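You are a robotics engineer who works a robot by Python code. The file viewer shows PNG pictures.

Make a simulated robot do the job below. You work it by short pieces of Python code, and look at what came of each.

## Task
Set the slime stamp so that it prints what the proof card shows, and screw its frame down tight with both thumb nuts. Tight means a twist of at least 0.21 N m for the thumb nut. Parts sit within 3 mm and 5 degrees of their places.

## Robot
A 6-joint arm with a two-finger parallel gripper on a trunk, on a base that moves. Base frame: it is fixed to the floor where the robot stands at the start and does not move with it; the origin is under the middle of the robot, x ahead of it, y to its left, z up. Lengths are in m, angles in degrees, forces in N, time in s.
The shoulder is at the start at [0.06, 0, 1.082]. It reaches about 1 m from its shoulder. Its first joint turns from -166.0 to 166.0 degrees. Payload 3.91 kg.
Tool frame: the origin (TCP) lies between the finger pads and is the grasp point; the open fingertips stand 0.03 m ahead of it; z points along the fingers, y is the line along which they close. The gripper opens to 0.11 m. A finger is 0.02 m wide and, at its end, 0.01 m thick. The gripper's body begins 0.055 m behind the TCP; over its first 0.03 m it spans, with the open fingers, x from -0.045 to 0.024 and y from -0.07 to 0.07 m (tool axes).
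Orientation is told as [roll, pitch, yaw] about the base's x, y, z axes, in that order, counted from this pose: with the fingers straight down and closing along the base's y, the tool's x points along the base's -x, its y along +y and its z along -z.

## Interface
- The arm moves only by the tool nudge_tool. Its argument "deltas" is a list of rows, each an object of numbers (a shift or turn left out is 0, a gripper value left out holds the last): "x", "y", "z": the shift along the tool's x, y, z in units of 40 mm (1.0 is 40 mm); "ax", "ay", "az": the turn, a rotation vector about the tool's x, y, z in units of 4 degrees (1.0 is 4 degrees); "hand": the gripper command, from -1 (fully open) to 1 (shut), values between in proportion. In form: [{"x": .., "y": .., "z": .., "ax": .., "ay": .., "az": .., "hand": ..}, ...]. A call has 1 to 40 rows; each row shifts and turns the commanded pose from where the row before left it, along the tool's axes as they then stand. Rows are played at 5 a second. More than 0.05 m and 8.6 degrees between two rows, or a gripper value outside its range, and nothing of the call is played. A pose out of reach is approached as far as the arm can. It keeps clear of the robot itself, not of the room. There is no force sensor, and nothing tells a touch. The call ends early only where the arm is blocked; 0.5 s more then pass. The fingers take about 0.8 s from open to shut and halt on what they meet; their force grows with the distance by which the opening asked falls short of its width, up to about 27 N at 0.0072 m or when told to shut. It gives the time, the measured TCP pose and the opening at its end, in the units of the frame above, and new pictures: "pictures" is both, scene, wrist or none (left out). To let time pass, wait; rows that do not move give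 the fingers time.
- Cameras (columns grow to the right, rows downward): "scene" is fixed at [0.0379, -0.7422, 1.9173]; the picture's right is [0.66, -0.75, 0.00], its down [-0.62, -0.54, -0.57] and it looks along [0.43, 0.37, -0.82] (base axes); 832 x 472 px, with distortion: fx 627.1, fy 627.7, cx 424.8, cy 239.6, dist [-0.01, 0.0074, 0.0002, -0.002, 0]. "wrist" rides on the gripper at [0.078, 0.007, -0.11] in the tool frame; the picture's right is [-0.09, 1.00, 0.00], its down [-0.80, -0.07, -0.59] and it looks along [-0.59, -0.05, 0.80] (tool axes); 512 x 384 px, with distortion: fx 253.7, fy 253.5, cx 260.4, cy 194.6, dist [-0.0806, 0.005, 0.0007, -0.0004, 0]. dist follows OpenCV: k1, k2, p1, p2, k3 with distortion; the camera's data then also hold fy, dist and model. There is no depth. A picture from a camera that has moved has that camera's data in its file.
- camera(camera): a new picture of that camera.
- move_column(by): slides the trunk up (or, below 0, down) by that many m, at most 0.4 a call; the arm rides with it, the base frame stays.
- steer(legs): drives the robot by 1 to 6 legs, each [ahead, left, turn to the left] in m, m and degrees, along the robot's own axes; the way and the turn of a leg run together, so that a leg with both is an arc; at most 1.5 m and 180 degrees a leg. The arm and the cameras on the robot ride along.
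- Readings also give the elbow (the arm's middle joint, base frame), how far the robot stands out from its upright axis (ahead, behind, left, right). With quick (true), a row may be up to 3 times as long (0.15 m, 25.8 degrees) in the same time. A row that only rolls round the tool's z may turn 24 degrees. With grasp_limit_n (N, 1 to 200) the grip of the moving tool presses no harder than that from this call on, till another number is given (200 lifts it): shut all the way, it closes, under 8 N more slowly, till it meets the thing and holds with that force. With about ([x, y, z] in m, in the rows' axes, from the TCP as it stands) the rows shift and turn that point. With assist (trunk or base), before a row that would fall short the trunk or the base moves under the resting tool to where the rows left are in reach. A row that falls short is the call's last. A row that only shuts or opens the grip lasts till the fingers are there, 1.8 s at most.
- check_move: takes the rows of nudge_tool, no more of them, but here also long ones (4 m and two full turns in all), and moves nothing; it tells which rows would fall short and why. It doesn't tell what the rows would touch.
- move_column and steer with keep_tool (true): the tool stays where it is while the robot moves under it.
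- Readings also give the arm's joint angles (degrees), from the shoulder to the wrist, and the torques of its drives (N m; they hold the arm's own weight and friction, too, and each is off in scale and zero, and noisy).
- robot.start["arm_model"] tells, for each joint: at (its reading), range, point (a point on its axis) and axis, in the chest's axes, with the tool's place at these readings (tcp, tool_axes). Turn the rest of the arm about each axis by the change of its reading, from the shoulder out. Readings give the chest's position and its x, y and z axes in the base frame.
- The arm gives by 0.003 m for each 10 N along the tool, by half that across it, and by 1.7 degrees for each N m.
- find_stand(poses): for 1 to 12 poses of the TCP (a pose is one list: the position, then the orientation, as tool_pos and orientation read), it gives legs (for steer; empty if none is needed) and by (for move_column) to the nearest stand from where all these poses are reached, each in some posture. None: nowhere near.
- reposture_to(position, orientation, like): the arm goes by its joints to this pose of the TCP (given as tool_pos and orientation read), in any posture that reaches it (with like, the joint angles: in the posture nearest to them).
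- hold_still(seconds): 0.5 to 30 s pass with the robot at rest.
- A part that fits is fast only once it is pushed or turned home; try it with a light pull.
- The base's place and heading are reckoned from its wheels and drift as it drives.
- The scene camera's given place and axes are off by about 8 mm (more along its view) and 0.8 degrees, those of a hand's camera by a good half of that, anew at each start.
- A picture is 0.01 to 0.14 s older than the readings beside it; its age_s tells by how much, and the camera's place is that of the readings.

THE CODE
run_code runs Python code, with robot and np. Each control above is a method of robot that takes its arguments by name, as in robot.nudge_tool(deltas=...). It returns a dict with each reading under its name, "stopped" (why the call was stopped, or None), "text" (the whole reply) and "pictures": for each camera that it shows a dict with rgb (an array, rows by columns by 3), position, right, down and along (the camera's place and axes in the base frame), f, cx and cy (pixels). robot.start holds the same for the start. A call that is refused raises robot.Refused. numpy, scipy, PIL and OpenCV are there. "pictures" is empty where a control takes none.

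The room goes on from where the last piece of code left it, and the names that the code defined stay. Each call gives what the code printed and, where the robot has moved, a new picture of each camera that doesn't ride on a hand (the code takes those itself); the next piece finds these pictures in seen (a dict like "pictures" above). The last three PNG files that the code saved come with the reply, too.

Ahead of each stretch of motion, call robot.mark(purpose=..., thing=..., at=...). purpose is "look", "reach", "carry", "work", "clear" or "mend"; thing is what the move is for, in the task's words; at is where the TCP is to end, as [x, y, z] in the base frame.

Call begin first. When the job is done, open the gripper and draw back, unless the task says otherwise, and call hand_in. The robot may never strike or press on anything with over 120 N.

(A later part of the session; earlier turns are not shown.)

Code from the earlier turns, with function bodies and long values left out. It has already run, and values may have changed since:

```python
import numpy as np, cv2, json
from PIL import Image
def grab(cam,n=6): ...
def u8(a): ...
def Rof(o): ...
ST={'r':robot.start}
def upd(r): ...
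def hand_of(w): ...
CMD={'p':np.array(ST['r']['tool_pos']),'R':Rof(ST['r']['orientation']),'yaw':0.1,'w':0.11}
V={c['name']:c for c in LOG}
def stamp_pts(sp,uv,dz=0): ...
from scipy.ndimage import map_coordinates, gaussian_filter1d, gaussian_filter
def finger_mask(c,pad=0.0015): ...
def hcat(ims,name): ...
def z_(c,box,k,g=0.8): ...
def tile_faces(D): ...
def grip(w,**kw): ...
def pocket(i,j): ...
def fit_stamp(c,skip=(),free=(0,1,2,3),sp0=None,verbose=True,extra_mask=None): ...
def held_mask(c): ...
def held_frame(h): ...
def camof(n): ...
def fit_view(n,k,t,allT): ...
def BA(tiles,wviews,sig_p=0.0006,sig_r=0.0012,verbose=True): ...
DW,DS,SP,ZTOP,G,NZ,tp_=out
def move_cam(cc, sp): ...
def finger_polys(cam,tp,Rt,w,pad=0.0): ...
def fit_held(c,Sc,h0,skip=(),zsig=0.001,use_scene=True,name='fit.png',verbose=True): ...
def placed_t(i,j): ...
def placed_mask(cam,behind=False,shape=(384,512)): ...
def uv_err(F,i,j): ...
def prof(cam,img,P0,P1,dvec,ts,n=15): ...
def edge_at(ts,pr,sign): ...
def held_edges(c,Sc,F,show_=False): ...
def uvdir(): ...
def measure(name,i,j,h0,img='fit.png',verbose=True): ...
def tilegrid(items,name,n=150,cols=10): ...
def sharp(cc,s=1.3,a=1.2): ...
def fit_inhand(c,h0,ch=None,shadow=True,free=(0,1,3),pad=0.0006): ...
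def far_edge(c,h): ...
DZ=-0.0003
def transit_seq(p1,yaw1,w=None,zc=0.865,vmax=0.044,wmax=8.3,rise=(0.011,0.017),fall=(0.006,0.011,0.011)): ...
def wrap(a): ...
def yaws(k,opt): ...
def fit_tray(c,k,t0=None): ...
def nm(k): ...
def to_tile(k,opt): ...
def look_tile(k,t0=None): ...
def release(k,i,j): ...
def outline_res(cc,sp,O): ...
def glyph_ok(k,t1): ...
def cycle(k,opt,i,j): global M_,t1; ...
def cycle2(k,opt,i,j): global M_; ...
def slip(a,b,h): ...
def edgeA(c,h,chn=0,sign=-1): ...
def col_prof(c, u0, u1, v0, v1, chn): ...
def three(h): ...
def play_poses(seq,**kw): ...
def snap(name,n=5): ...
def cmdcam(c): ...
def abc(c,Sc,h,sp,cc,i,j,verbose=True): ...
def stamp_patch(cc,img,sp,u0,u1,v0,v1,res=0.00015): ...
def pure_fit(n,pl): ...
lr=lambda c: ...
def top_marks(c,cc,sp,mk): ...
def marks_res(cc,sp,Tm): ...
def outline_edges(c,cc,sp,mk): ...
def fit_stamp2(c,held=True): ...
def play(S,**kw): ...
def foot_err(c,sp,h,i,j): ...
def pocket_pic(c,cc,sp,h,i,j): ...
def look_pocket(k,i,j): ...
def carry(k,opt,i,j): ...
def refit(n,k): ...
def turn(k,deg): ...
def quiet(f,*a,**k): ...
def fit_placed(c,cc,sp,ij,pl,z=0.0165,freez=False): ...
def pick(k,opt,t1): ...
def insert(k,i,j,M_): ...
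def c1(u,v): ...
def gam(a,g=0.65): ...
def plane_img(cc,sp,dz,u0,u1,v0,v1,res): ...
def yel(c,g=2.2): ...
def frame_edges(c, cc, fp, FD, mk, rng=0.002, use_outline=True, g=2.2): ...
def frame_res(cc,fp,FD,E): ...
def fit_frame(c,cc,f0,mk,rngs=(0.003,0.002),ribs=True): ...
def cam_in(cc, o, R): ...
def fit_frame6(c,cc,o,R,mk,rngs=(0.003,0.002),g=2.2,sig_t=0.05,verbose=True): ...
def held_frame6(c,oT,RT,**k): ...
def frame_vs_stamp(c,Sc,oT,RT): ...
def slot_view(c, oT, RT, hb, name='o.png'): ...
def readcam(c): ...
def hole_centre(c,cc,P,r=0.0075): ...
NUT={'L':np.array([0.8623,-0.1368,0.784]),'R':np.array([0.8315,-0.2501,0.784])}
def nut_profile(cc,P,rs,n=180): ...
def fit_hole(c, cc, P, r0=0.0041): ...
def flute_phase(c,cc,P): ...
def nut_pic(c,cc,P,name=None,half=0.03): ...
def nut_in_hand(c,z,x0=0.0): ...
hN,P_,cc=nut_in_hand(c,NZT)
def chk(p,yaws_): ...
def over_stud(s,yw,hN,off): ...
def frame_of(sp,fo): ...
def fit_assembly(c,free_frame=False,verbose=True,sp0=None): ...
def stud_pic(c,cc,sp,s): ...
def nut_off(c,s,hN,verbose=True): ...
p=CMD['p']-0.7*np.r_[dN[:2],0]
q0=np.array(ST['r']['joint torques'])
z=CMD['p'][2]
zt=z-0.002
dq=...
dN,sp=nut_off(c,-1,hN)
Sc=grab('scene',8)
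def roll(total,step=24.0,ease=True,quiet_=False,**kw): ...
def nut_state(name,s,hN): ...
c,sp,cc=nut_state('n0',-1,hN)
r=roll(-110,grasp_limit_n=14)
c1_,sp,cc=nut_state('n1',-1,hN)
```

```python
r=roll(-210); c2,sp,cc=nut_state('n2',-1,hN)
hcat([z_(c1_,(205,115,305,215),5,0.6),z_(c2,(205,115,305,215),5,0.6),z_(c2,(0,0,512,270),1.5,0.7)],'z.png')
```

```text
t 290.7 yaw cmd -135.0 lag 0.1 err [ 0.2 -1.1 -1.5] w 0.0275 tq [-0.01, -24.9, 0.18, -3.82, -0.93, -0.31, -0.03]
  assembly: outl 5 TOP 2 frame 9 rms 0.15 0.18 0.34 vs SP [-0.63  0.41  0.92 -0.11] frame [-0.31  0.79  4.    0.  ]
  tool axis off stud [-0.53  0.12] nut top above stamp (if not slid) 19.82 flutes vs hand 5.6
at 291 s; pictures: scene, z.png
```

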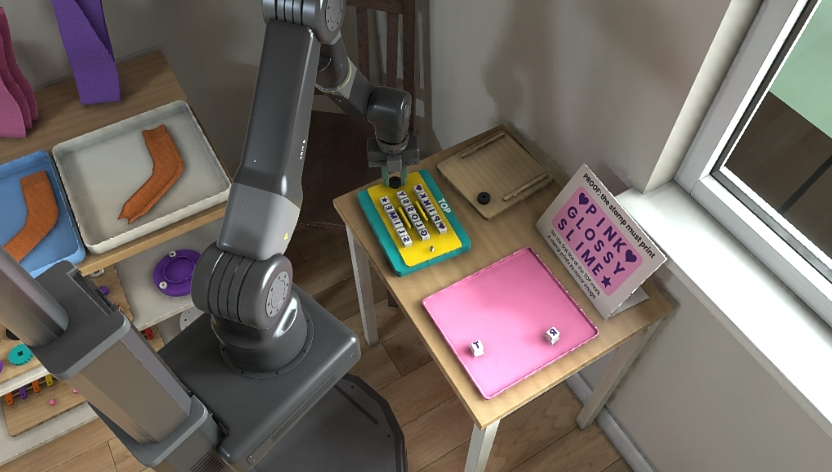

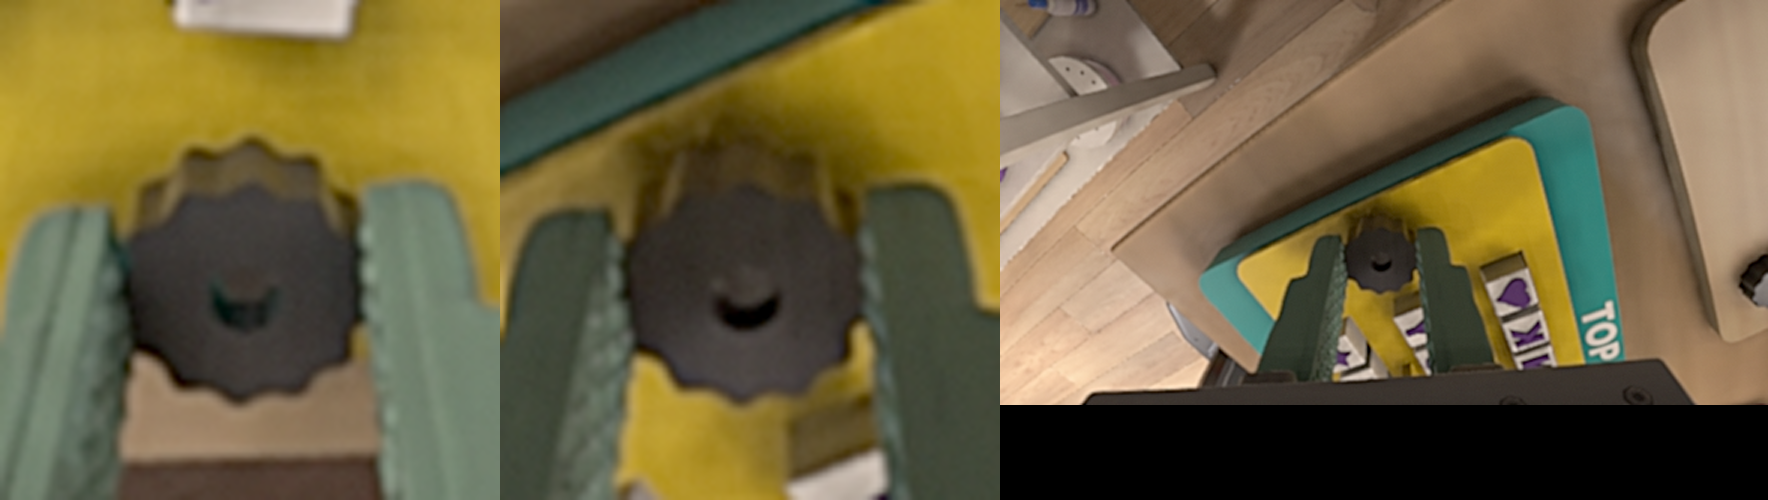

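```python
print(ST['r']['joint angles'],ST['r'].get("joints allow a turn about the tool's z of"))
def rewind(back,dz,lift=0.010,wopen=0.0335,force=8,shift=(0,0)):
    n=int(np.ceil(back/24))+1; st=np.r_[0.5,np.ones(n-2),0.5]; d=st/st.sum()*back
    Rn=Rof([0,0,CMD['yaw']+back]); s=Rn.T@np.array([shift[0],shift[1],-(lift+dz)])/0.04
    rows=[{'hand':hand_of(wopen)},{'z':-lift/0.04}]+[{'az':float(-a/4)} for a in d]+[{'x':float(s[0]),'y':float(s[1]),'z':float(s[2]*0.6)},{'z':float(s[2]*0.4)}]
    r=upd(robot.nudge_tool(deltas=rows,grasp_limit_n=force))
    CMD['yaw']+=back; CMD['R']=Rn; CMD['p']=CMD['p']+np.array([shift[0],shift[1],-dz]); CMD['w']=wopen
    if r.get('stopped'): raise RuntimeError('stopped')
    print('t',r['time'],'yaw cmd',CMD['yaw'],'err',np.round((np.array(r['tool_pos'])-CMD['p'])*1000,1),'w',r['width'],'tq',r['joint torques'],'j7',r['joint angles'][6]); return r
def nut_free(name,s):
    # fingers open: the nut stands on the stud's axis, so the place of its hole gives its height
    c=snap(name,6); sp,fo,cc=fit_assembly(c); S_=stamp_pts(sp,[(s*0.1,0)])[0]; return c,sp,cc,S_
r=rewind(325,0.0009)
c,sp,cc,S_=nut_free('n3',-1)
def nut_top_fit(c,cc,P):
    # far rim of the nut's top face and the hole's far rim -> centre on the given plane
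    P=P.copy(); v=cc['position']-P; av=np.arctan2(v[1],v[0]); g=(np.clip(c['rgb'][...,0],0,255)/255.)**2.2; mk=finger_mask(c,0.001)
    rs=np.linspace(0.0115,0.017,45); a,uv=nut_profile(cc,P,rs,360); pr=map_coordinates(g,[uv[...,1],uv[...,0]],order=3); iu=np.round(uv[-1]).astype(int)
    m=(np.cos(a-av)<-0.35)&(mk[iu[:,1],iu[:,0]]>0)&(pr[-1]>2*pr[0]); e=np.array([edge_at(rs,pr[:,k],1) for k in np.nonzero(m)[0]]); a=a[m]
    A_=np.c_[np.cos(a),np.sin(a),np.cos(12*a),np.sin(12*a)]; x=np.linalg.lstsq(np.vstack([A_,[[-np.sin(av)*3,np.cos(av)*3,0,0]]]),np.r_[e-RN,0],rcond=None)[0]
    return P+np.r_[x[:2],0],np.degrees(np.arctan2(-x[3],-x[2]))/12%30,m.sum()
RN=0.0139
def nut_height(c,cc,S_,h0):
    P=S_+[0,0,h0]
    for it in range(2):
        Q,ph,n=nut_top_fit(c,cc,P); v=cc['position']-P; t=v[:2]/v[2]; dh=-((Q-P)[:2]@t)/(t@t); P=P+[0,0,dh]
    return P[2]-S_[2],ph,n
for n in['n0','n1','n2','n3']:
    sp_,_,cc_=fit_assembly(V[n],verbose=False); print(n,nut_height(V[n],cc_,stamp_pts(sp_,[(-0.1,0)])[0],0.02))
print('tool axis off stud',((CMD['p']-S_)[:2]*1000).round(2))
hcat([z_(c,(195,115,315,215),5,0.6),nut_pic(c,cc,S_+[0,0,0.0195])],'z.png')
```

```text
[-22.5, 56.2, 0.0, 90.6, 0.1, 33.2, 157.5] [10.0, -330.0]
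t 295.5 yaw cmd 190.0 err [-0.4 -0.3  1. ] w 0.0355 tq [-0.05, -23.58, 0.43, -2.98, -0.73, -0.1, -0.02] j7 -167.1
  assembly: outl 3 TOP 3 frame 13 rms 0.15 0.12 0.31 vs SP [0.71 0.05 0.07 0.17] frame [-0.29  0.81  4.01 -0.  ]
n0 (np.float64(0.02045743478816653), np.float64(7.916818424307952), np.int64(105))
n1 (np.float64(0.021128457021437508), np.float64(20.81478528915175), np.int64(104))
n2 (np.float64(0.020364789411321027), np.float64(20.14229546866745), np.int64(102))
n3 (np.float64(0.020121118694641837), np.float64(21.777248387297178), np.int64(130))
tool axis off stud [-1.43  0.28]
at 296 s; pictures: scene, z.png
```

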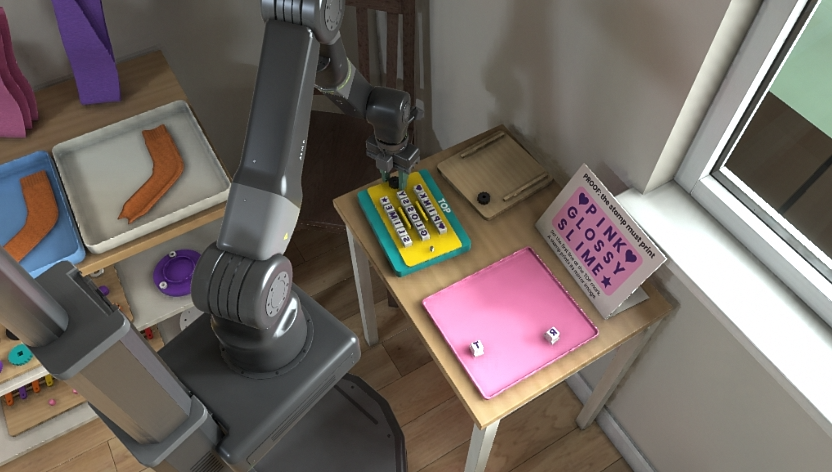

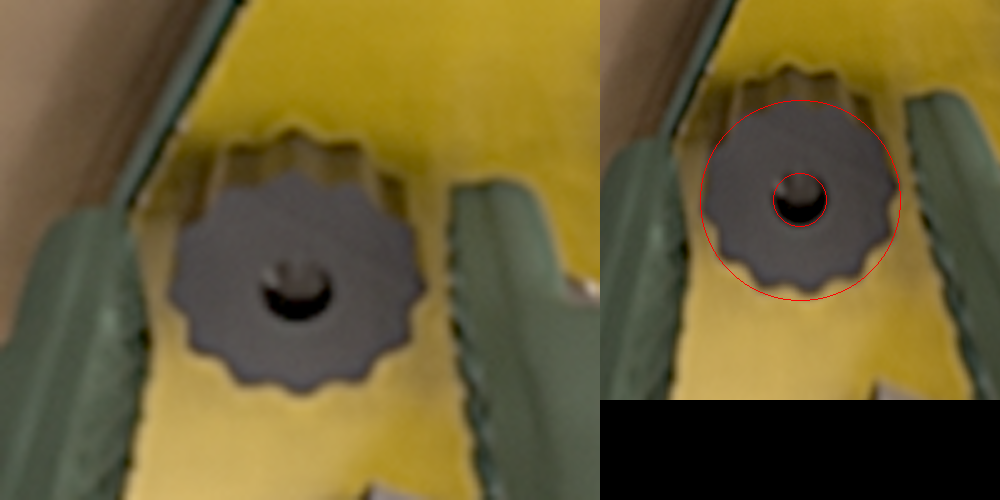

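```python
def regrip(shift=(0,0),dz=0.0,force=8):
    s=CMD['R'].T@np.array([shift[0],shift[1],-dz])/0.04; rows=[]
    if np.abs(s).max()>1e-4: rows.append({'x':float(s[0]),'y':float(s[1]),'z':float(s[2])})
    r=upd(robot.nudge_tool(deltas=rows+[{'hand':1.0}],grasp_limit_n=force)); CMD['p']=CMD['p']+np.array([shift[0],shift[1],-dz]); CMD['w']=0.0
    print('grip t',r['time'],'w',r['width'],'tq',r['joint torques']); return r
def nut_report(name,s,h0=0.019):
    c=snap(name,6); sp,fo,cc=fit_assembly(c,verbose=False); S_=stamp_pts(sp,[(s*0.1,0)])[0]; h,ph,n=nut_height(c,cc,S_,h0)
    print('  %s: nut top %.2f mm, hollows vs hand %.1f (%d), axis off'%(name,h*1000,(ph-CMD['yaw'])%30,n),((CMD['p']-S_)[:2]*1000).round(2),'TCP above stamp',round((CMD['p'][2]+DZ-sp[2])*1000,2),'stamp',((sp-SP)*[1000,1000,1000,57.3]).round(2)); return c,h,(CMD['p']-S_)[:2]
r=regrip((0.0008,-0.0001),0.0004); c4,h,o_=nut_report('n4',-1)
r=roll(-330); c5,h,o_=nut_report('n5',-1)
hcat([z_(c4,(205,115,305,215),5,0.6),z_(c5,(205,115,305,215),5,0.6)],'z.png')
```

```text
grip t 296.8 w 0.0293 tq [0.35, -23.29, 0.33, -3.47, -0.79, -0.17, -0.06]
  n4: nut top 20.48 mm, hollows vs hand 11.6 (111), axis off [0.1  0.33] TCP above stamp 40.48 stamp [-0.06 -0.09 -0.36  0.15]
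t 300.9 yaw cmd -140.0 lag -0.3 err [ 0.3 -1.9  0.4] w 0.0277 tq [0.23, -27.16, 0.3, -4.14, -0.98, -0.1, -0.06]
  n5: nut top 18.81 mm, hollows vs hand 24.1 (102), axis off [-0.64 -0.61] TCP above stamp 38.71 stamp [1.07 0.68 1.42 0.39]
at 301 s; pictures: scene, z.png
```

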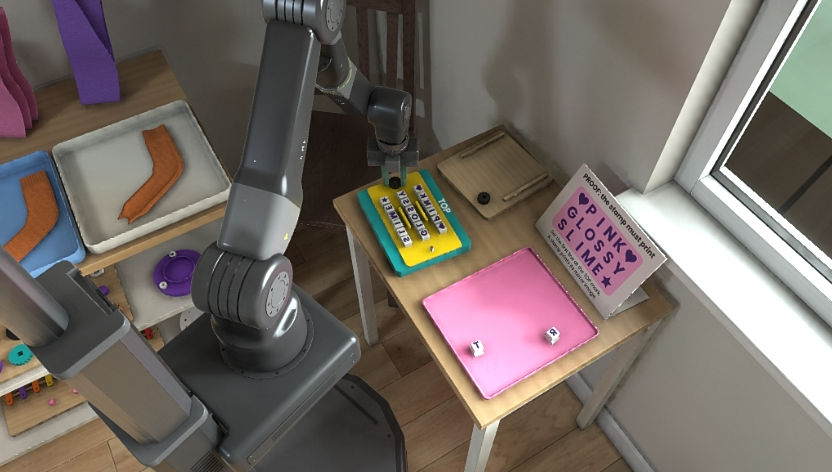

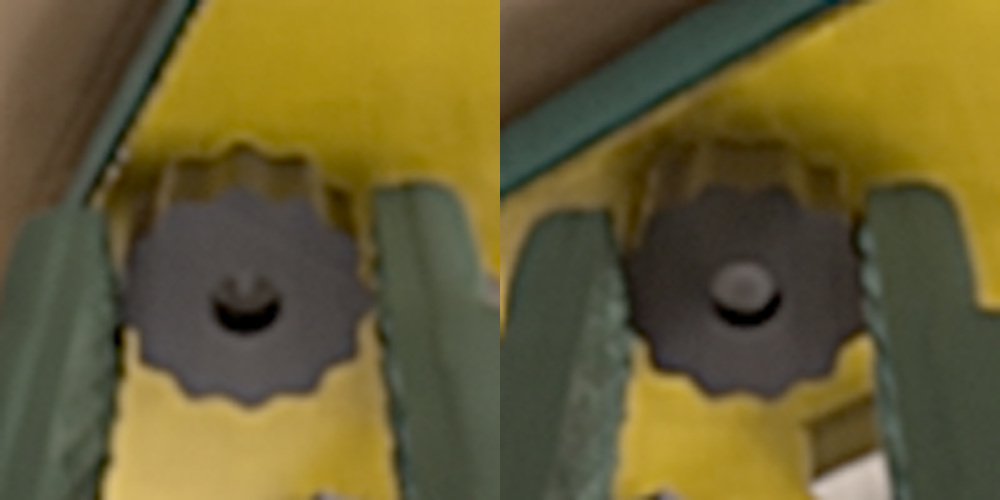

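```python
def stroke(total,feed,step=24.0,**kw):
    # clockwise; the first and last rows ease in and out and carry the feed
    mid=total-16.0; n=int(np.ceil(mid/step-1e-6))
    rows=[{'az':2.0,'z':feed/2/0.04}]+[{'az':float(mid/n/4)}]*n+[{'az':2.0,'z':feed/2/0.04}]
    r=upd(robot.nudge_tool(deltas=rows,**kw)); CMD['yaw']-=total; CMD['R']=Rof([0,0,CMD['yaw']]); CMD['p']=CMD['p']-[0,0,feed]
    print('t',r['time'],'yaw cmd',round(CMD['yaw'],1),'lag',round(wrap(r['orientation'][2]-CMD['yaw']),1),'err',np.round((np.array(r['tool_pos'])-CMD['p'])*1000,1),'w',r['width'],'tq',r['joint torques'])
    if r.get('stopped'): raise RuntimeError('stopped')
    return r
r=rewind(330,0.0012,wopen=0.033); r=regrip(); c6,h,o_=nut_report('n6',-1)
r=stroke(330,0.0015); c7,h,o_=nut_report('n7',-1,0.0175)
hcat([z_(c6,(205,115,305,215),5,0.6),z_(c7,(205,115,305,215),5,0.6)],'z.png')
```

```text
t 306.1 yaw cmd 190.0 err [ 0.8 -1.9  1.9] w 0.0327 tq [0.5, -22.99, 0.3, -3.5, -0.65, -0.15, -0.09] j7 -167.1
grip t 306.8 w 0.0297 tq [0.44, -23.49, 0.26, -3.28, -0.8, -0.18, -0.02]
  n6: nut top 19.62 mm, hollows vs hand 21.5 (114), axis off [0.01 0.56] TCP above stamp 39.2 stamp [ 0.19 -0.39 -0.27  0.24]
t 310.4 yaw cmd -140.0 lag -0.6 err [-0.5 -1.2  0.9] w 0.0277 tq [-0.18, -22.93, 0.37, -5.02, -0.8, -0.84, -0.04]
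  n7: nut top 17.85 mm, hollows vs hand 8.1 (103), axis off [-0.88 -0.82] TCP above stamp 37.3 stamp [1.63 0.75 0.13 0.59]
at 310 s; pictures: scene, z.png
```

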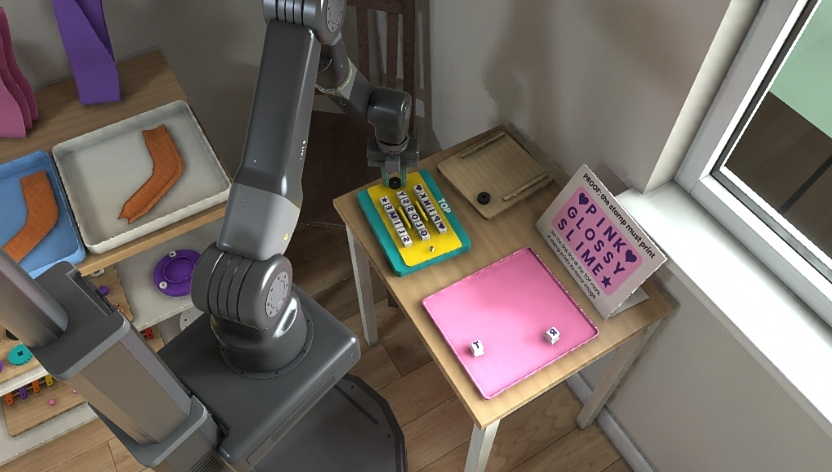

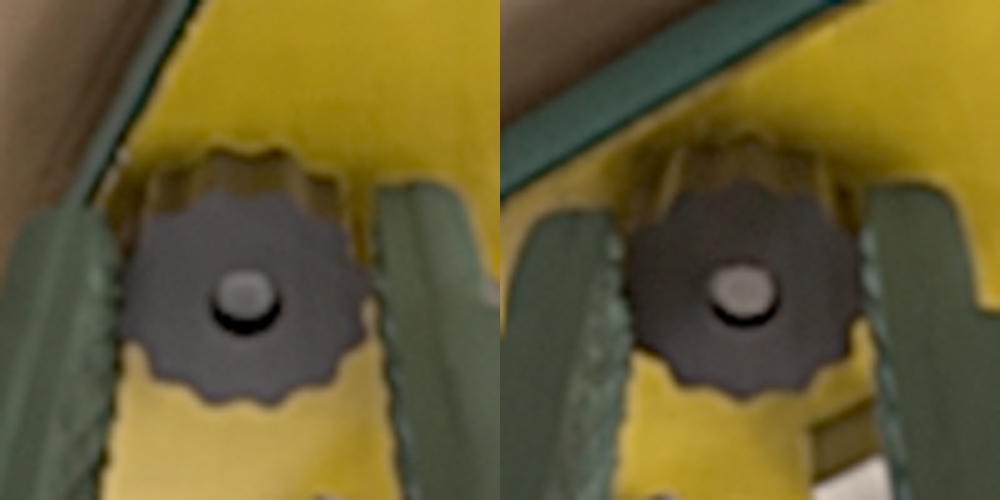

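```python
def regrip(shift=(0,0),dz=0.0,force=9):
    s=CMD['R'].T@np.array([shift[0],shift[1],-dz])/0.04; rows=[]
    if np.abs(s).max()>1e-4: rows.append({'x':float(s[0]),'y':float(s[1]),'z':float(s[2])})
    r=upd(robot.nudge_tool(deltas=rows+[{'hand':1.0},{'hand':1.0},{'hand':1.0}],grasp_limit_n=force)); CMD['p']=CMD['p']+np.array([shift[0],shift[1],-dz]); CMD['w']=0.0
    print('grip t',r['time'],'w',r['width'],'tq',r['joint torques']); return r
r=rewind(330,0.0,wopen=0.033,force=9); r=regrip(); c8,h,o_=nut_report('n8',-1,0.0185)
r=stroke(330,0.001); c9,h,o_=nut_report('n9',-1,0.017)
hcat([z_(c8,(205,115,305,215),5,0.6),z_(c9,(205,115,305,215),5,0.6)],'z.png')
```

```text
t 315.0 yaw cmd 190.0 err [ 0.7 -1.8 -0.9] w 0.033 tq [0.29, -23.29, 0.33, -3.37, -0.62, -0.22, -0.03] j7 -167.2
grip t 316.2 w 0.0296 tq [0.23, -23.62, 0.3, -3.39, -0.77, -0.17, -0.04]
  n8: nut top 18.57 mm, hollows vs hand 6.8 (114), axis off [-0.58  0.36] TCP above stamp 37.71 stamp [ 0.68 -0.14 -0.28  0.18]
t 319.8 yaw cmd -140.0 lag -0.4 err [ 0.9 -0.8  1.7] w 0.0298 tq [0.14, -23.52, 0.28, -3.6, -0.8, -0.15, -0.04]
  n9: nut top 16.66 mm, hollows vs hand 11.0 (115), axis off [-0.45 -0.61] TCP above stamp 35.82 stamp [1.11 0.58 0.61 0.53]
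at 320 s; pictures: scene, z.png
```

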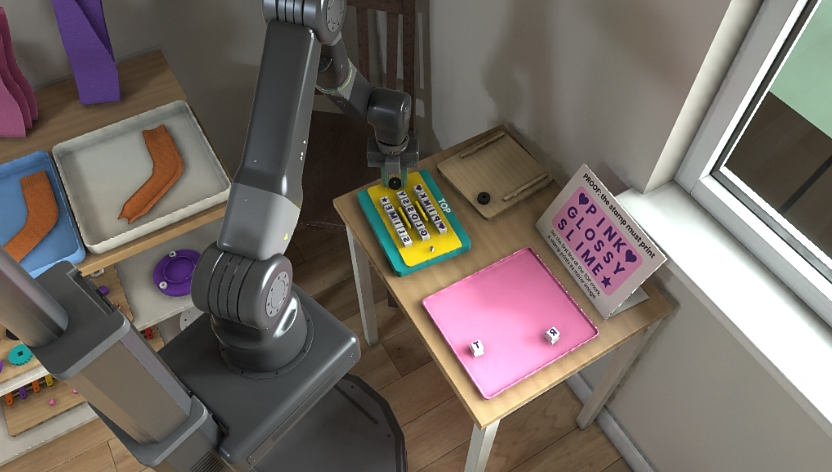

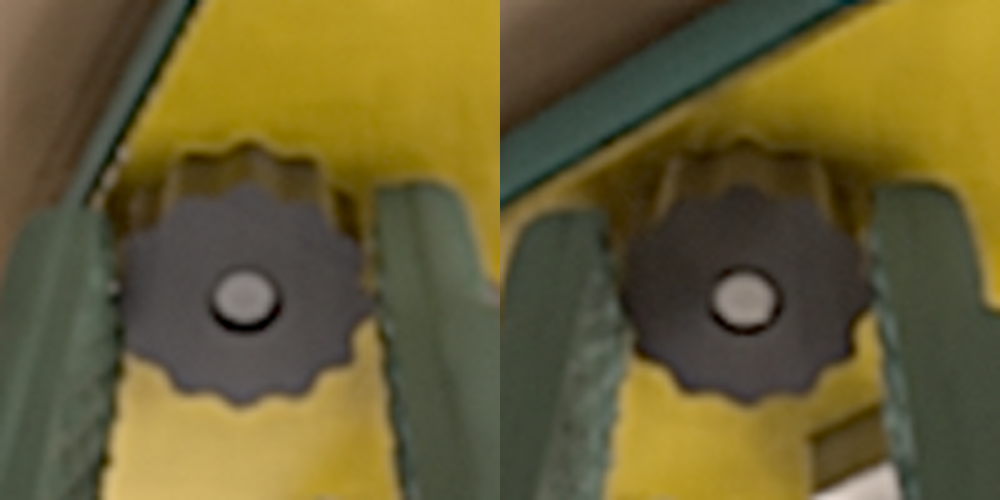

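```python
r=rewind(330,0.0,wopen=0.033,force=14); r=regrip(force=14); c10,h,o_=nut_report('n10',-1,0.0175)
T0=-0.05
for n in range(5):
    r=roll(-66,step=22); tq=r['joint torques'][6]-T0
    cx,h,o_=nut_report('n11_%d'%n,-1,0.0168)
    if tq>0.07: break
hcat([z_(c10,(205,115,305,215),5,0.6),z_(cx,(205,115,305,215),5,0.6)],'z.png')
```

```text
t 324.2 yaw cmd 190.0 err [ 1.1 -0.4  1.7] w 0.0335 tq [0.51, -23.02, 0.26, -3.36, -0.65, -0.17, -0.1] j7 -166.9
grip t 325.6 w 0.0296 tq [0.26, -23.75, 0.25, -3.42, -0.76, -0.12, -0.03]
  n10: nut top 17.05 mm, hollows vs hand 10.5 (115), axis off [0.04 0.08] TCP above stamp 36.34 stamp [ 0.39 -0.01  0.09  0.39]
t 326.7 yaw cmd 124.0 lag -0.3 err [-0.6 -1.2  0.8] w 0.0296 tq [0.21, -23.97, 0.14, -3.75, -0.72, -0.19, -0.04]
  n11_0: nut top 17.28 mm, hollows vs hand 10.0 (114), axis off [ 0.24 -0.02] TCP above stamp 36.62 stamp [ 0.29  0.04 -0.19  0.45]
t 327.7 yaw cmd 58.0 lag -0.2 err [-1.5 -1.4 -0.1] w 0.0296 tq [0.23, -24.07, 0.35, -3.55, -0.93, -0.38, -0.01]
  n11_1: nut top 17.82 mm, hollows vs hand 10.3 (114), axis off [0.23 0.16] TCP above stamp 36.68 stamp [ 0.19 -0.08 -0.25  0.38]
t 328.7 yaw cmd -8.0 lag -0.2 err [-0.8 -1.   0.5] w 0.0283 tq [0.94, -23.56, 0.3, -3.44, -0.66, -0.04, 0.01]
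  n11_2: nut top 17.09 mm, hollows vs hand 9.5 (109), axis off [-0.35 -0.15] TCP above stamp 37.68 stamp [ 0.04  0.55 -1.25 -0.08]
t 329.9 yaw cmd -74.0 lag 0.0 err [-1.5 -0.9  0.3] w 0.0294 tq [0.12, -23.72, 0.23, -3.06, -0.69, -0.4, 0.12]
  n11_3: nut top 17.58 mm, hollows vs hand 8.3 (110), axis off [-0.07 -0.76] TCP above stamp 37.99 stamp [-0.16  1.13 -1.56 -0.03]
at 330 s; pictures: scene, z.png
```

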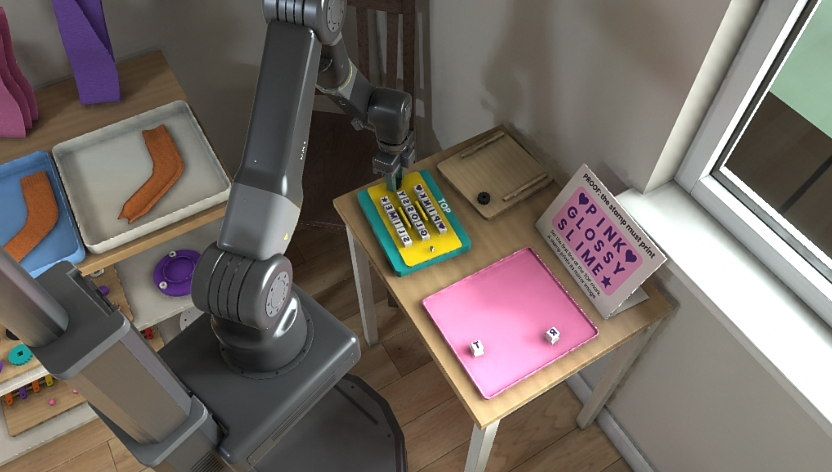

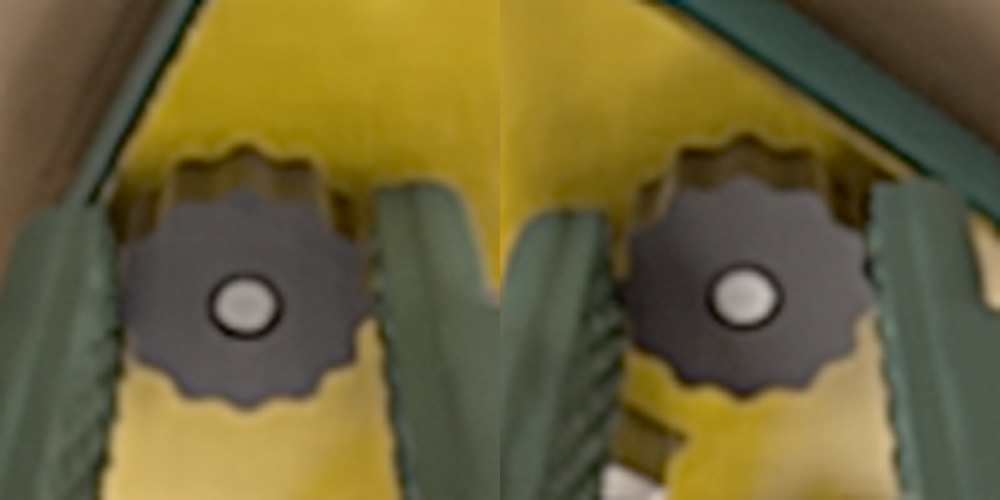

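```python
def tighten(s,tag,target=0.33,first=8.0,ymin=-142):
    hist=[]; stp=first
    for n in range(10):
        stp=min(stp,CMD['yaw']-ymin)
        if stp<1: print('end of range'); break
        r=roll(-stp,step=8,ease=False,grasp_limit_n=200); tq=r['joint torques'][6]-T0; hist.append((CMD['yaw'],tq))
        cx,h,o_=nut_report('%s_%d'%(tag,n),s,0.0168)
        if tq>=target: break
        if len(hist)>=2 and hist[-1][1]-hist[0][1]>0.03:
            sl=(hist[-1][1]-hist[0][1])/(hist[0][0]-hist[-1][0]); stp=float(np.clip((target+0.02-tq)/sl,4,20))
        elif len(hist)>=2: stp=14
    return hist,cx
hist,cx=tighten(-1,'n12'); print(hist)
z_(cx,(120,60,400,260),4,0.7).save('z.png')
```

```text
t 330.6 yaw cmd -82.0 lag 0.0 err [-1.7 -1.1  0.4] w 0.0293 tq [0.04, -23.69, 0.22, -3.21, -0.67, -0.45, 0.19]
  n12_0: nut top 16.83 mm, hollows vs hand 15.5 (110), axis off [-0.38 -0.96] TCP above stamp 37.22 stamp [-0.14  1.46 -0.79 -0.21]
t 331.2 yaw cmd -90.0 lag -0.1 err [-1.7 -0.4  0.4] w 0.029 tq [1.01, -23.24, 0.23, -3.18, -0.6, 0.03, 0.06]
  n12_1: nut top 16.97 mm, hollows vs hand 23.9 (108), axis off [-0.5  -0.19] TCP above stamp 37.34 stamp [-0.01  0.68 -0.91 -0.2 ]
t 331.9 yaw cmd -104.0 lag 0.4 err [-1.7 -0.7  0.3] w 0.0277 tq [0.27, -22.2, 0.24, -3.25, -0.41, -0.21, 0.28]
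  n12_2: nut top 17.17 mm, hollows vs hand 6.3 (101), axis off [-0.62 -0.51] TCP above stamp 37.25 stamp [-0.28  1.18 -0.82 -0.45]
[(np.float64(-82.0), 0.24), (np.float64(-90.0), 0.11), (np.float64(-104.0), 0.33)]
at 332 s; pictures: scene, z.png
```

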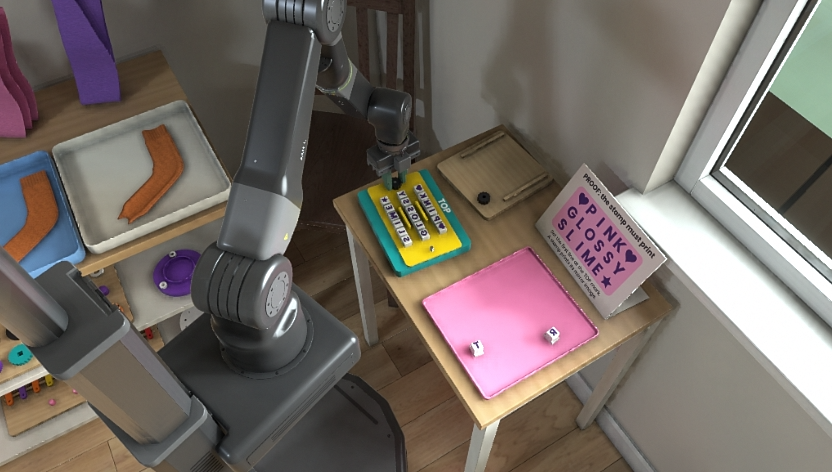

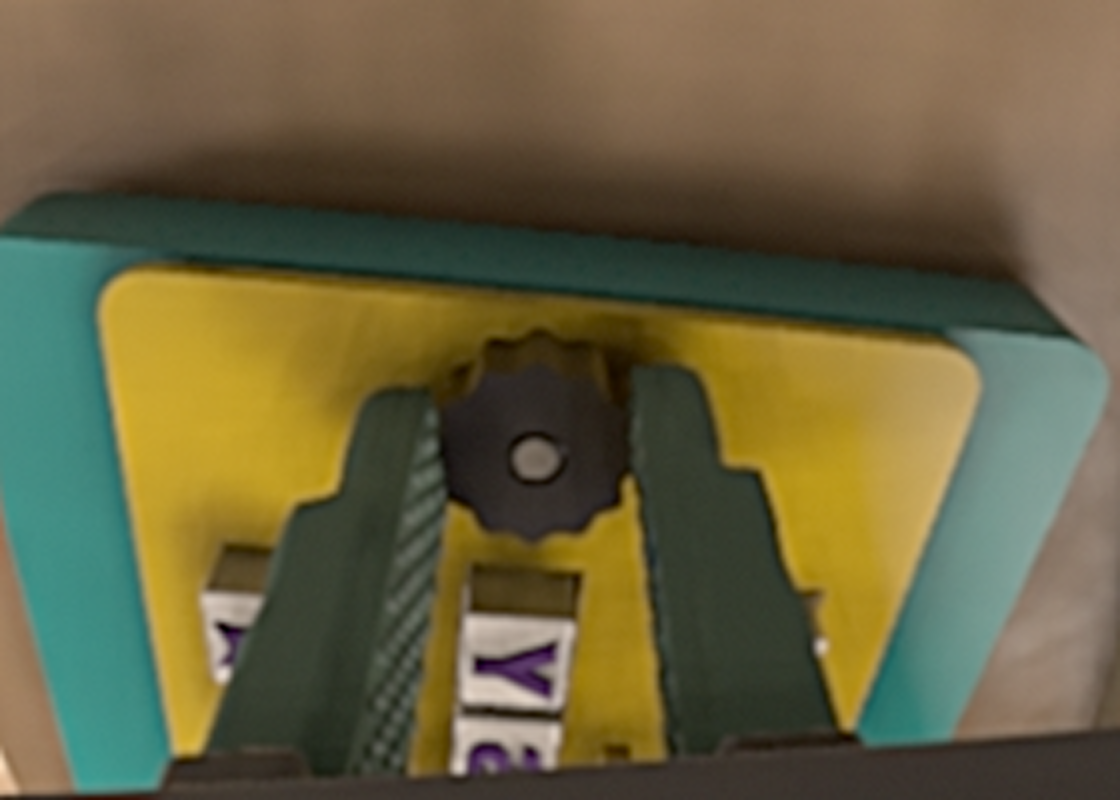

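```python
r=roll(-4,step=8,ease=False); print('net',r['joint torques'][6]-T0); cx,h,o_=nut_report('n13',-1,0.0168)
Sc=grab('scene',8); Image.fromarray(u8(gam(Sc['rgb'][160:280,350:480],0.8))).resize((130*7,120*7),Image.BICUBIC).save('s.png')
```

```text
t 332.5 yaw cmd -108.0 lag 0.7 err [-1.7 -0.8  0.2] w 0.0275 tq [0.6, -22.46, 0.28, -2.97, -0.37, -0.27, 0.23]
net 0.28
  n13: nut top 17.23 mm, hollows vs hand 7.1 (101), axis off [-0.69 -0.56] TCP above stamp 37.22 stamp [-0.51  1.37 -0.79 -0.64]
at 333 s; pictures: scene, s.png
```

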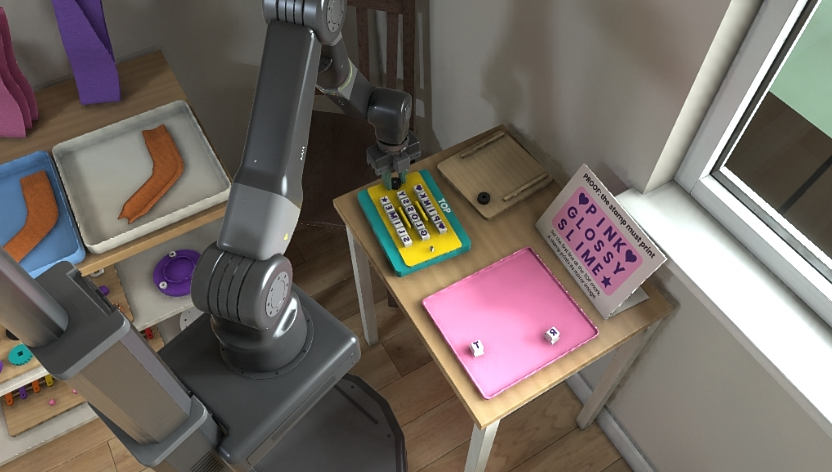

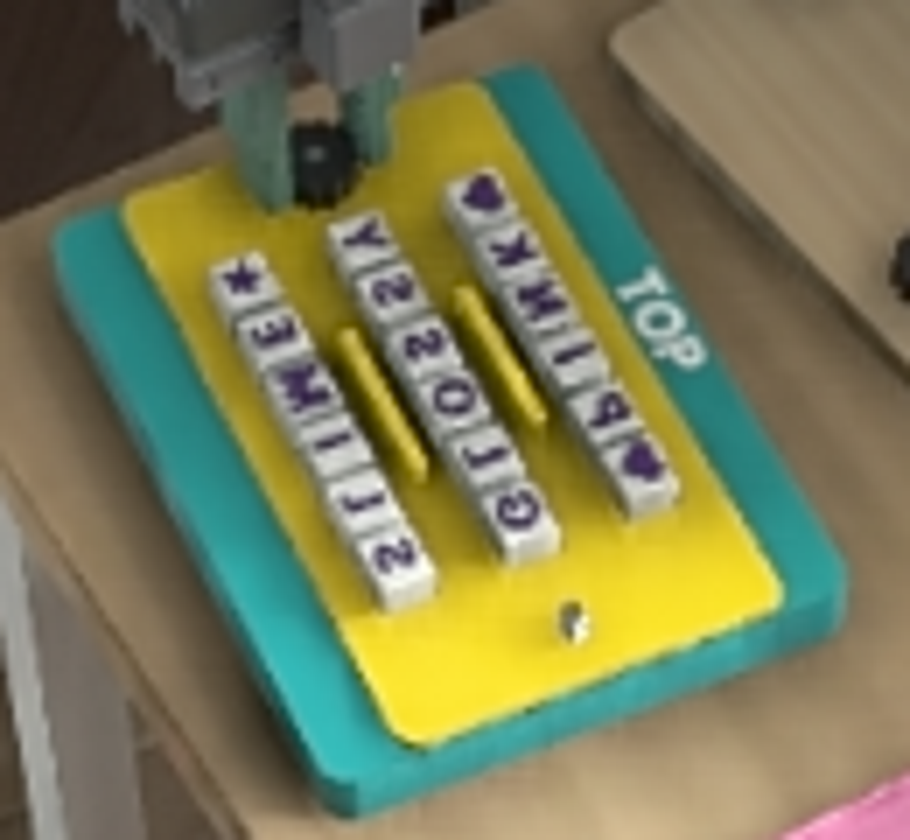

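```python
r=roll(-8,step=8,ease=False); print('net',r['joint torques'][6]-T0); cx,h,o_=nut_report('n14',-1,0.0168)
```

```text
t 333.1 yaw cmd -116.0 lag 0.8 err [-1.9 -0.9  0.2] w 0.0275 tq [0.96, -22.5, 0.25, -2.72, -0.13, -0.18, 0.53]
net 0.5800000000000001
  n14: nut top 17.33 mm, hollows vs hand 9.2 (101), axis off [-0.64 -0.54] TCP above stamp 37.17 stamp [-0.62  1.38 -0.74 -0.68]
at 333 s; pictures: scene
```

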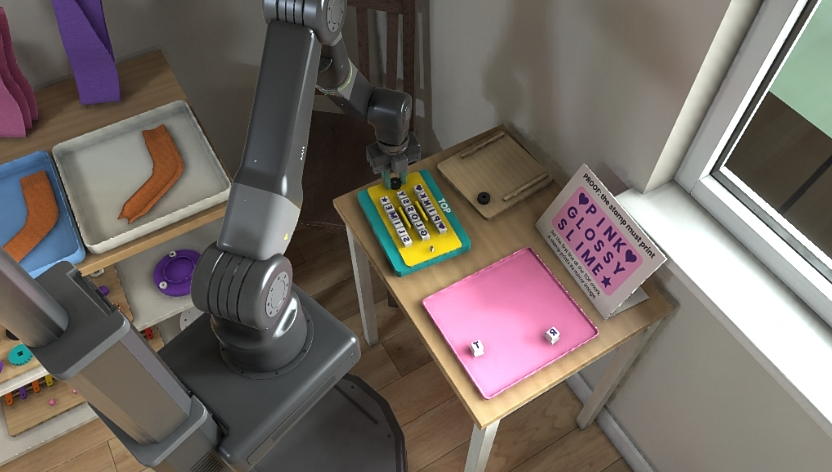

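```python
robot.mark(purpose='clear',thing='thumb nut',at=[float(CMD['p'][0]),float(CMD['p'][1]),0.85])
grip(0.0345); print(ST['r']['joint torques'])
P=NUT['R']; ZN=0.8053
robot.mark(purpose='reach',thing='thumb nut',at=[float(P[0]),float(P[1]),ZN])
r=play(transit_seq([P[0],P[1],0.833],15.0,0.040,zc=0.858,rise=(0.008,0.014),fall=(0.011,)))
c=snap('hNR',8); cc=cmdcam(c); ez=np.mean([c['tp'][2],r['tool_pos'][2]])-CMD['p'][2]
Pn,rh,e=fit_hole(c,cc,np.r_[P[:2],0.7843-0.75*ez+DZ]); ph=flute_phase(c,cc,Pn); print(((Pn-P)*1000).round(2),rh*2000,e,'hollows at',ph,'ez',ez)
hcat([z_(c,(150,70,370,230),3,0.7),nut_pic(c,cc,Pn)],'z.png')
```

```text
grip t 333.8 pos [0.7157, -0.076, 0.8235] w 0.0342
[0.0, -23.42, 0.35, -3.07, -0.71, -0.11, 0.0]
t 338.7 pos [0.8295, -0.2517, 0.8326] ori [-0.2, 0.0, 14.7] w 0.0405 err [-1.4 -1.  -0.4] rows 22
[ 1.54  1.87 -0.51] 8.487667442807528 0.07795820954357387 hollows at 1.4811973793596775 ez -0.00017764507343498437
at 339 s; pictures: scene, z.png
```

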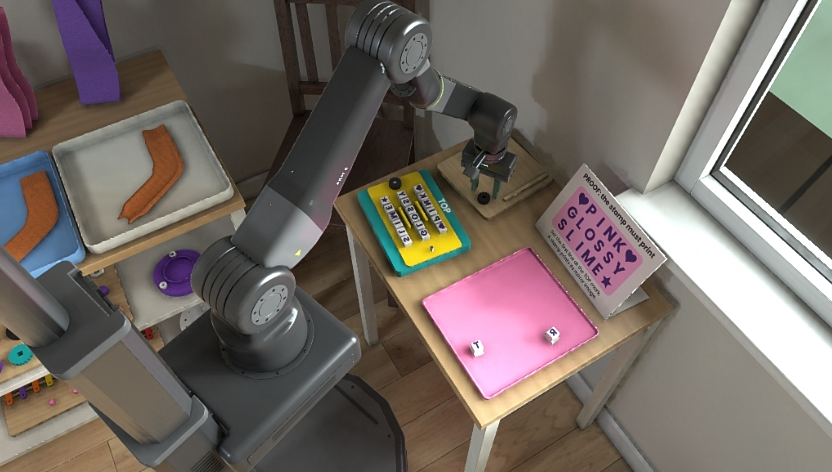

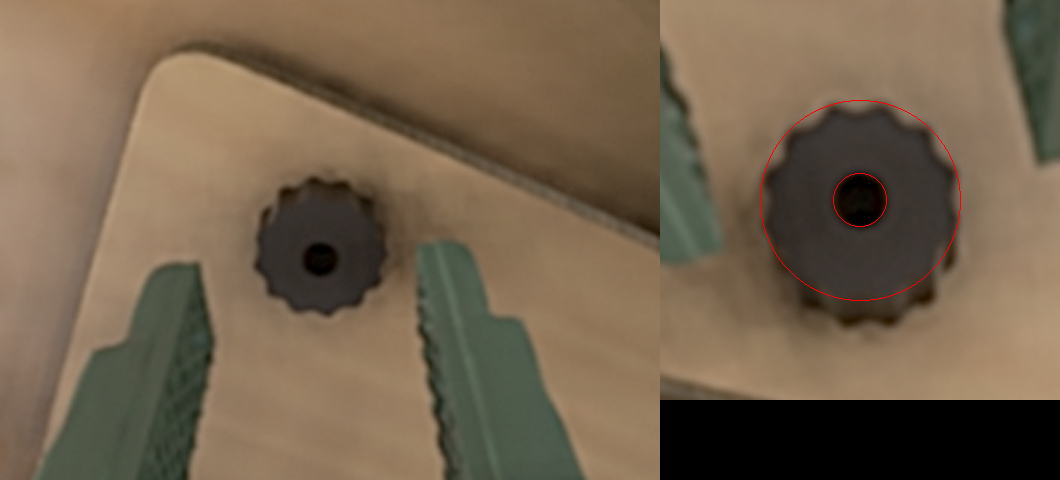

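```python
yw=27.0; p0=CMD['p'].copy(); y0=CMD['yaw']
r0=play(np.array([[*(p0[:2]+(Pn[:2]-p0[:2])*s),z,y0+(yw-y0)*s,0.040] for s,z in[(0.5,0.828),(1,0.820),(1,0.811),(1,ZN)]]))
r=grip(0.0,grasp_limit_n=200)
c=snap('gNR',8); ez=np.mean([r0['tool_pos'][2],r['tool_pos'][2],c['tp'][2]])-ZN; NZT=ZN+0.7*ez-0.7843
hN,P_,cc=nut_in_hand(c,NZT); imA=nut_pic(c,cc,P_)
if 0.026<r['width']<0.031 and abs(hN[0])<0.002:
    r=over_stud(1,166.0,hN,np.array([0.0002,0.0,0])); print(r['joint angles'])
    c=snap('pNR',8); sp,fo,cc=fit_assembly(c,True); dN,sp=nut_off(c,1,hN)
    hcat([imA,stud_pic(c,cc,sp,1),nut_pic(c,cc,CMD['p']+[0,0,DZ]+CMD['R']@hN)],'z.png'); z_(c,(0,0,512,270),3,0.7).save('w.png')
```

```text
t 340.0 pos [0.8324, -0.2505, 0.8063] ori [0.1, 0.0, 26.7] w 0.0405 err [-0.  -1.6  1. ] rows 4
grip t 340.7 pos [0.8317, -0.2503, 0.8053] w 0.0294
  nut in tool [-0.36 -0.05 20.83] hole 8.77 rms 0.07
t 345.6 pos [0.6353, -0.2576, 0.861] ori [-0.1, -0.4, 165.7] w 0.0294 err [-0.5 -0.1 -0.6] rows 23
[-1.3, 46.7, 0.0, 107.5, 0.4, 26.0, -164.5]
  assembly: outl 5 TOP 0 frame 12 rms 0.03 None 0.11 vs SP [ 0.68 -0.41 -0.67  0.16] frame [-0.3   0.99  3.83  0.03]
  assembly: outl 5 TOP 0 frame 12 rms 0.13 None 0.15 vs SP [ 0.9  -0.47 -0.55  0.19] frame [-0.3   0.81  3.99  0.  ]
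  nut bottom minus stud top [-1.01  0.61 27.25]
at 346 s; pictures: scene, z.png, w.png
```

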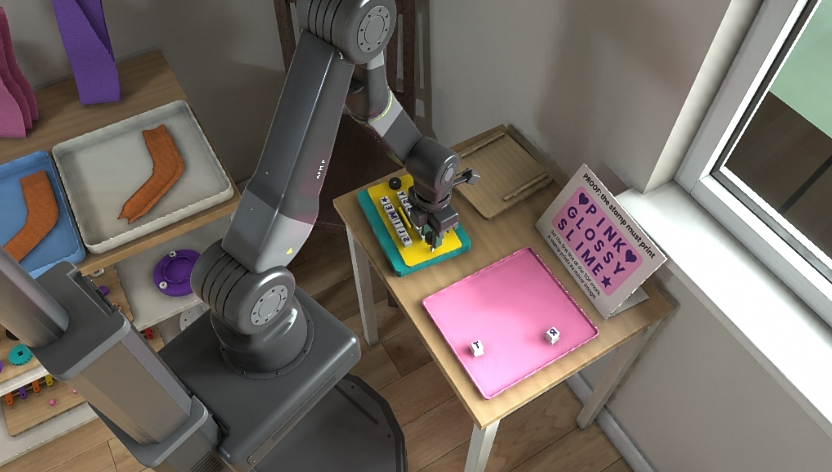

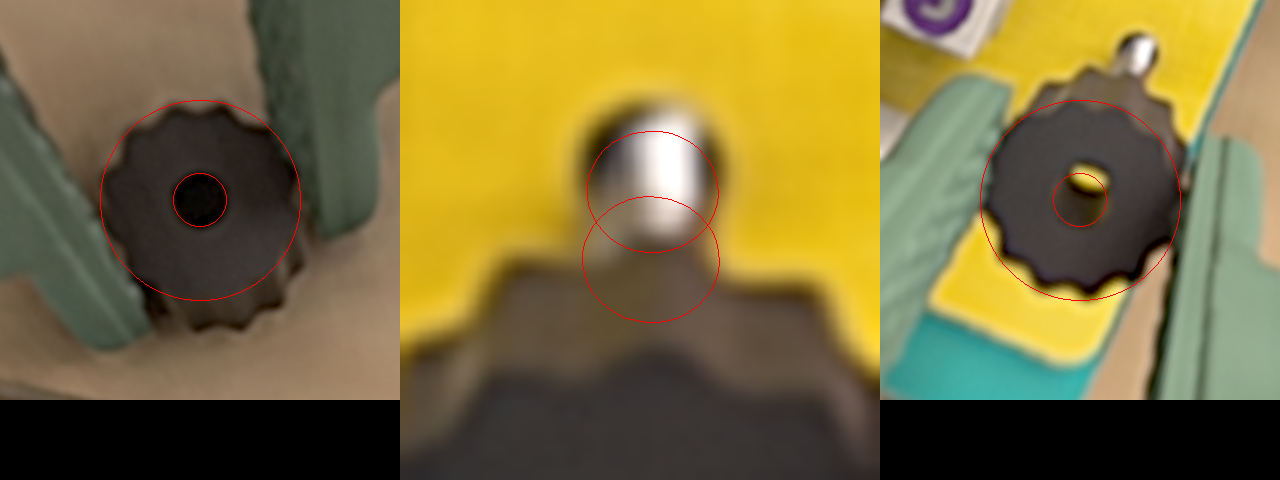

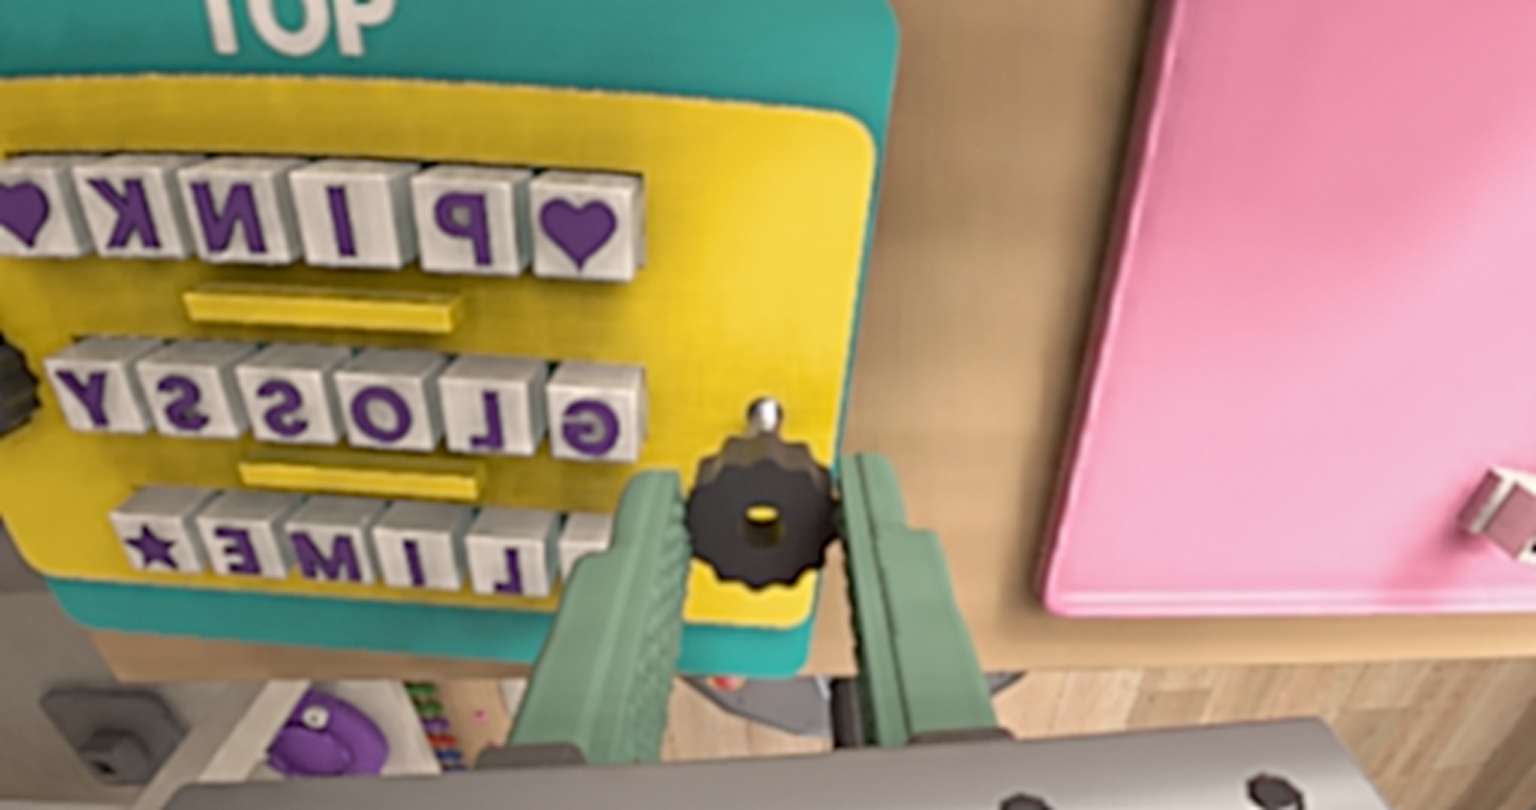

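```python
for n,h_ in[('gNL',[0.00055,0,0.0207]),('pNL',[0.00055,0,0.0207]),('gNR',hN),('pNR',hN)]:
    c_=V[n]; cc_=cmdcam(c_); P0=c_['cmd'][0]+[0,0,DZ]+c_['cmdR']@np.array(h_); Q,ph,m=nut_top_fit(c_,cc_,P0); hq=c_['cmdR'].T@(Q-c_['cmd'][0]-[0,0,DZ]); print(n,(hq*1000).round(2),m)
    if n=='gNR': hg=hq
    if n=='pNR': hp=hq
if abs(hp[0]-hg[0])>0.0004: hN=hN+[hp[0]-hg[0],0,0]
dN,sp=nut_off(V['pNR'],1,hN,False)
p=CMD['p']-0.75*np.r_[dN[:2],0]; zt=CMD['p'][2]-dN[2]
r=play(np.array([[p[0],p[1],zt+z,CMD['yaw'],0] for z in(0.020,0.011,0.005,0.0025)])); print(r['joint torques'])
c=snap('qNR',6); dN,sp=nut_off(c,1,hN)
```

```text
gNL [-0.71 -0.33 20.7 ] 105
pNL [-0.49  0.39 20.7 ] 93
gNR [-1.440e+00 -2.000e-02  2.083e+01] 112
pNR [-1.31  0.05 20.83] 112
  nut bottom minus stud top [-1.01  0.61 27.25]
t 346.7 pos [0.6352, -0.2593, 0.8382] ori [-0.1, -0.4, 165.7] w 0.0294 err [-1.4 -1.3  1.3] rows 4
[0.42, -20.53, 0.25, -1.31, -0.46, -0.22, -0.08]
  assembly: outl 4 TOP 0 frame 11 rms 0.08 None 0.11 vs SP [ 1.1   0.12 -1.    0.26] frame [-0.3  0.8  4.   0. ]
  nut bottom minus stud top [-0.55 -0.4   2.96]
at 347 s; pictures: scene
```

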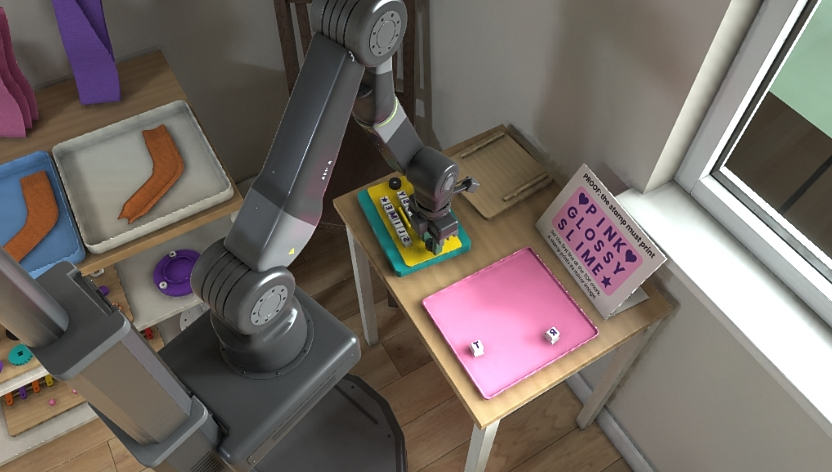

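```python
p=CMD['p']-0.7*np.r_[dN[:2],0]; q0=np.array(ST['r']['joint torques']); z=CMD['p'][2]
robot.mark(purpose='carry',thing='thumb nut',at=[float(p[0]),float(p[1]),float(z-0.009)])
r=play(np.array([[p[0],p[1],z-dz,CMD['yaw'],0] for dz in(0.001,0.0025,0.004,0.006)])); dq=np.array(r['joint torques'])-q0; print(dq.round(2))
if dq[1]<1.2:
    r=play(np.array([[p[0],p[1],z-dz,CMD['yaw'],0] for dz in(0.0078,0.0093)])); dq=np.array(r['joint torques'])-q0; print(dq.round(2))
c=snap('sNR',6); dN,sp=nut_off(c,1,hN); print(nut_height(c,cmdcam(c),stamp_pts(sp,[(0.1,0)])[0],0.02))
hcat([z_(V['sNL'],(205,115,305,215),5,0.6),z_(V['qNR'],(205,115,305,215),5,0.6),z_(c,(205,115,305,215),5,0.6)],'z.png')
```

```text
t 347.8 pos [0.6355, -0.2573, 0.8343] ori [-0.2, -0.4, 165.6] w 0.0294 err [-1.5  0.4  3.4] rows 4
[ 0.25  2.14  0.03 -0.62 -0.13 -0.2   0.04]
  assembly: outl 4 TOP 0 frame 11 rms 0.07 None 0.15 vs SP [ 0.88  0.08 -3.45  0.23] frame [-0.3  0.8  4.   0. ]
  nut bottom minus stud top [ 0.09 -0.09 -0.6 ]
(np.float64(0.02770920887913708), np.float64(20.593841112242174), np.int64(112))
at 348 s; pictures: scene, z.png
```

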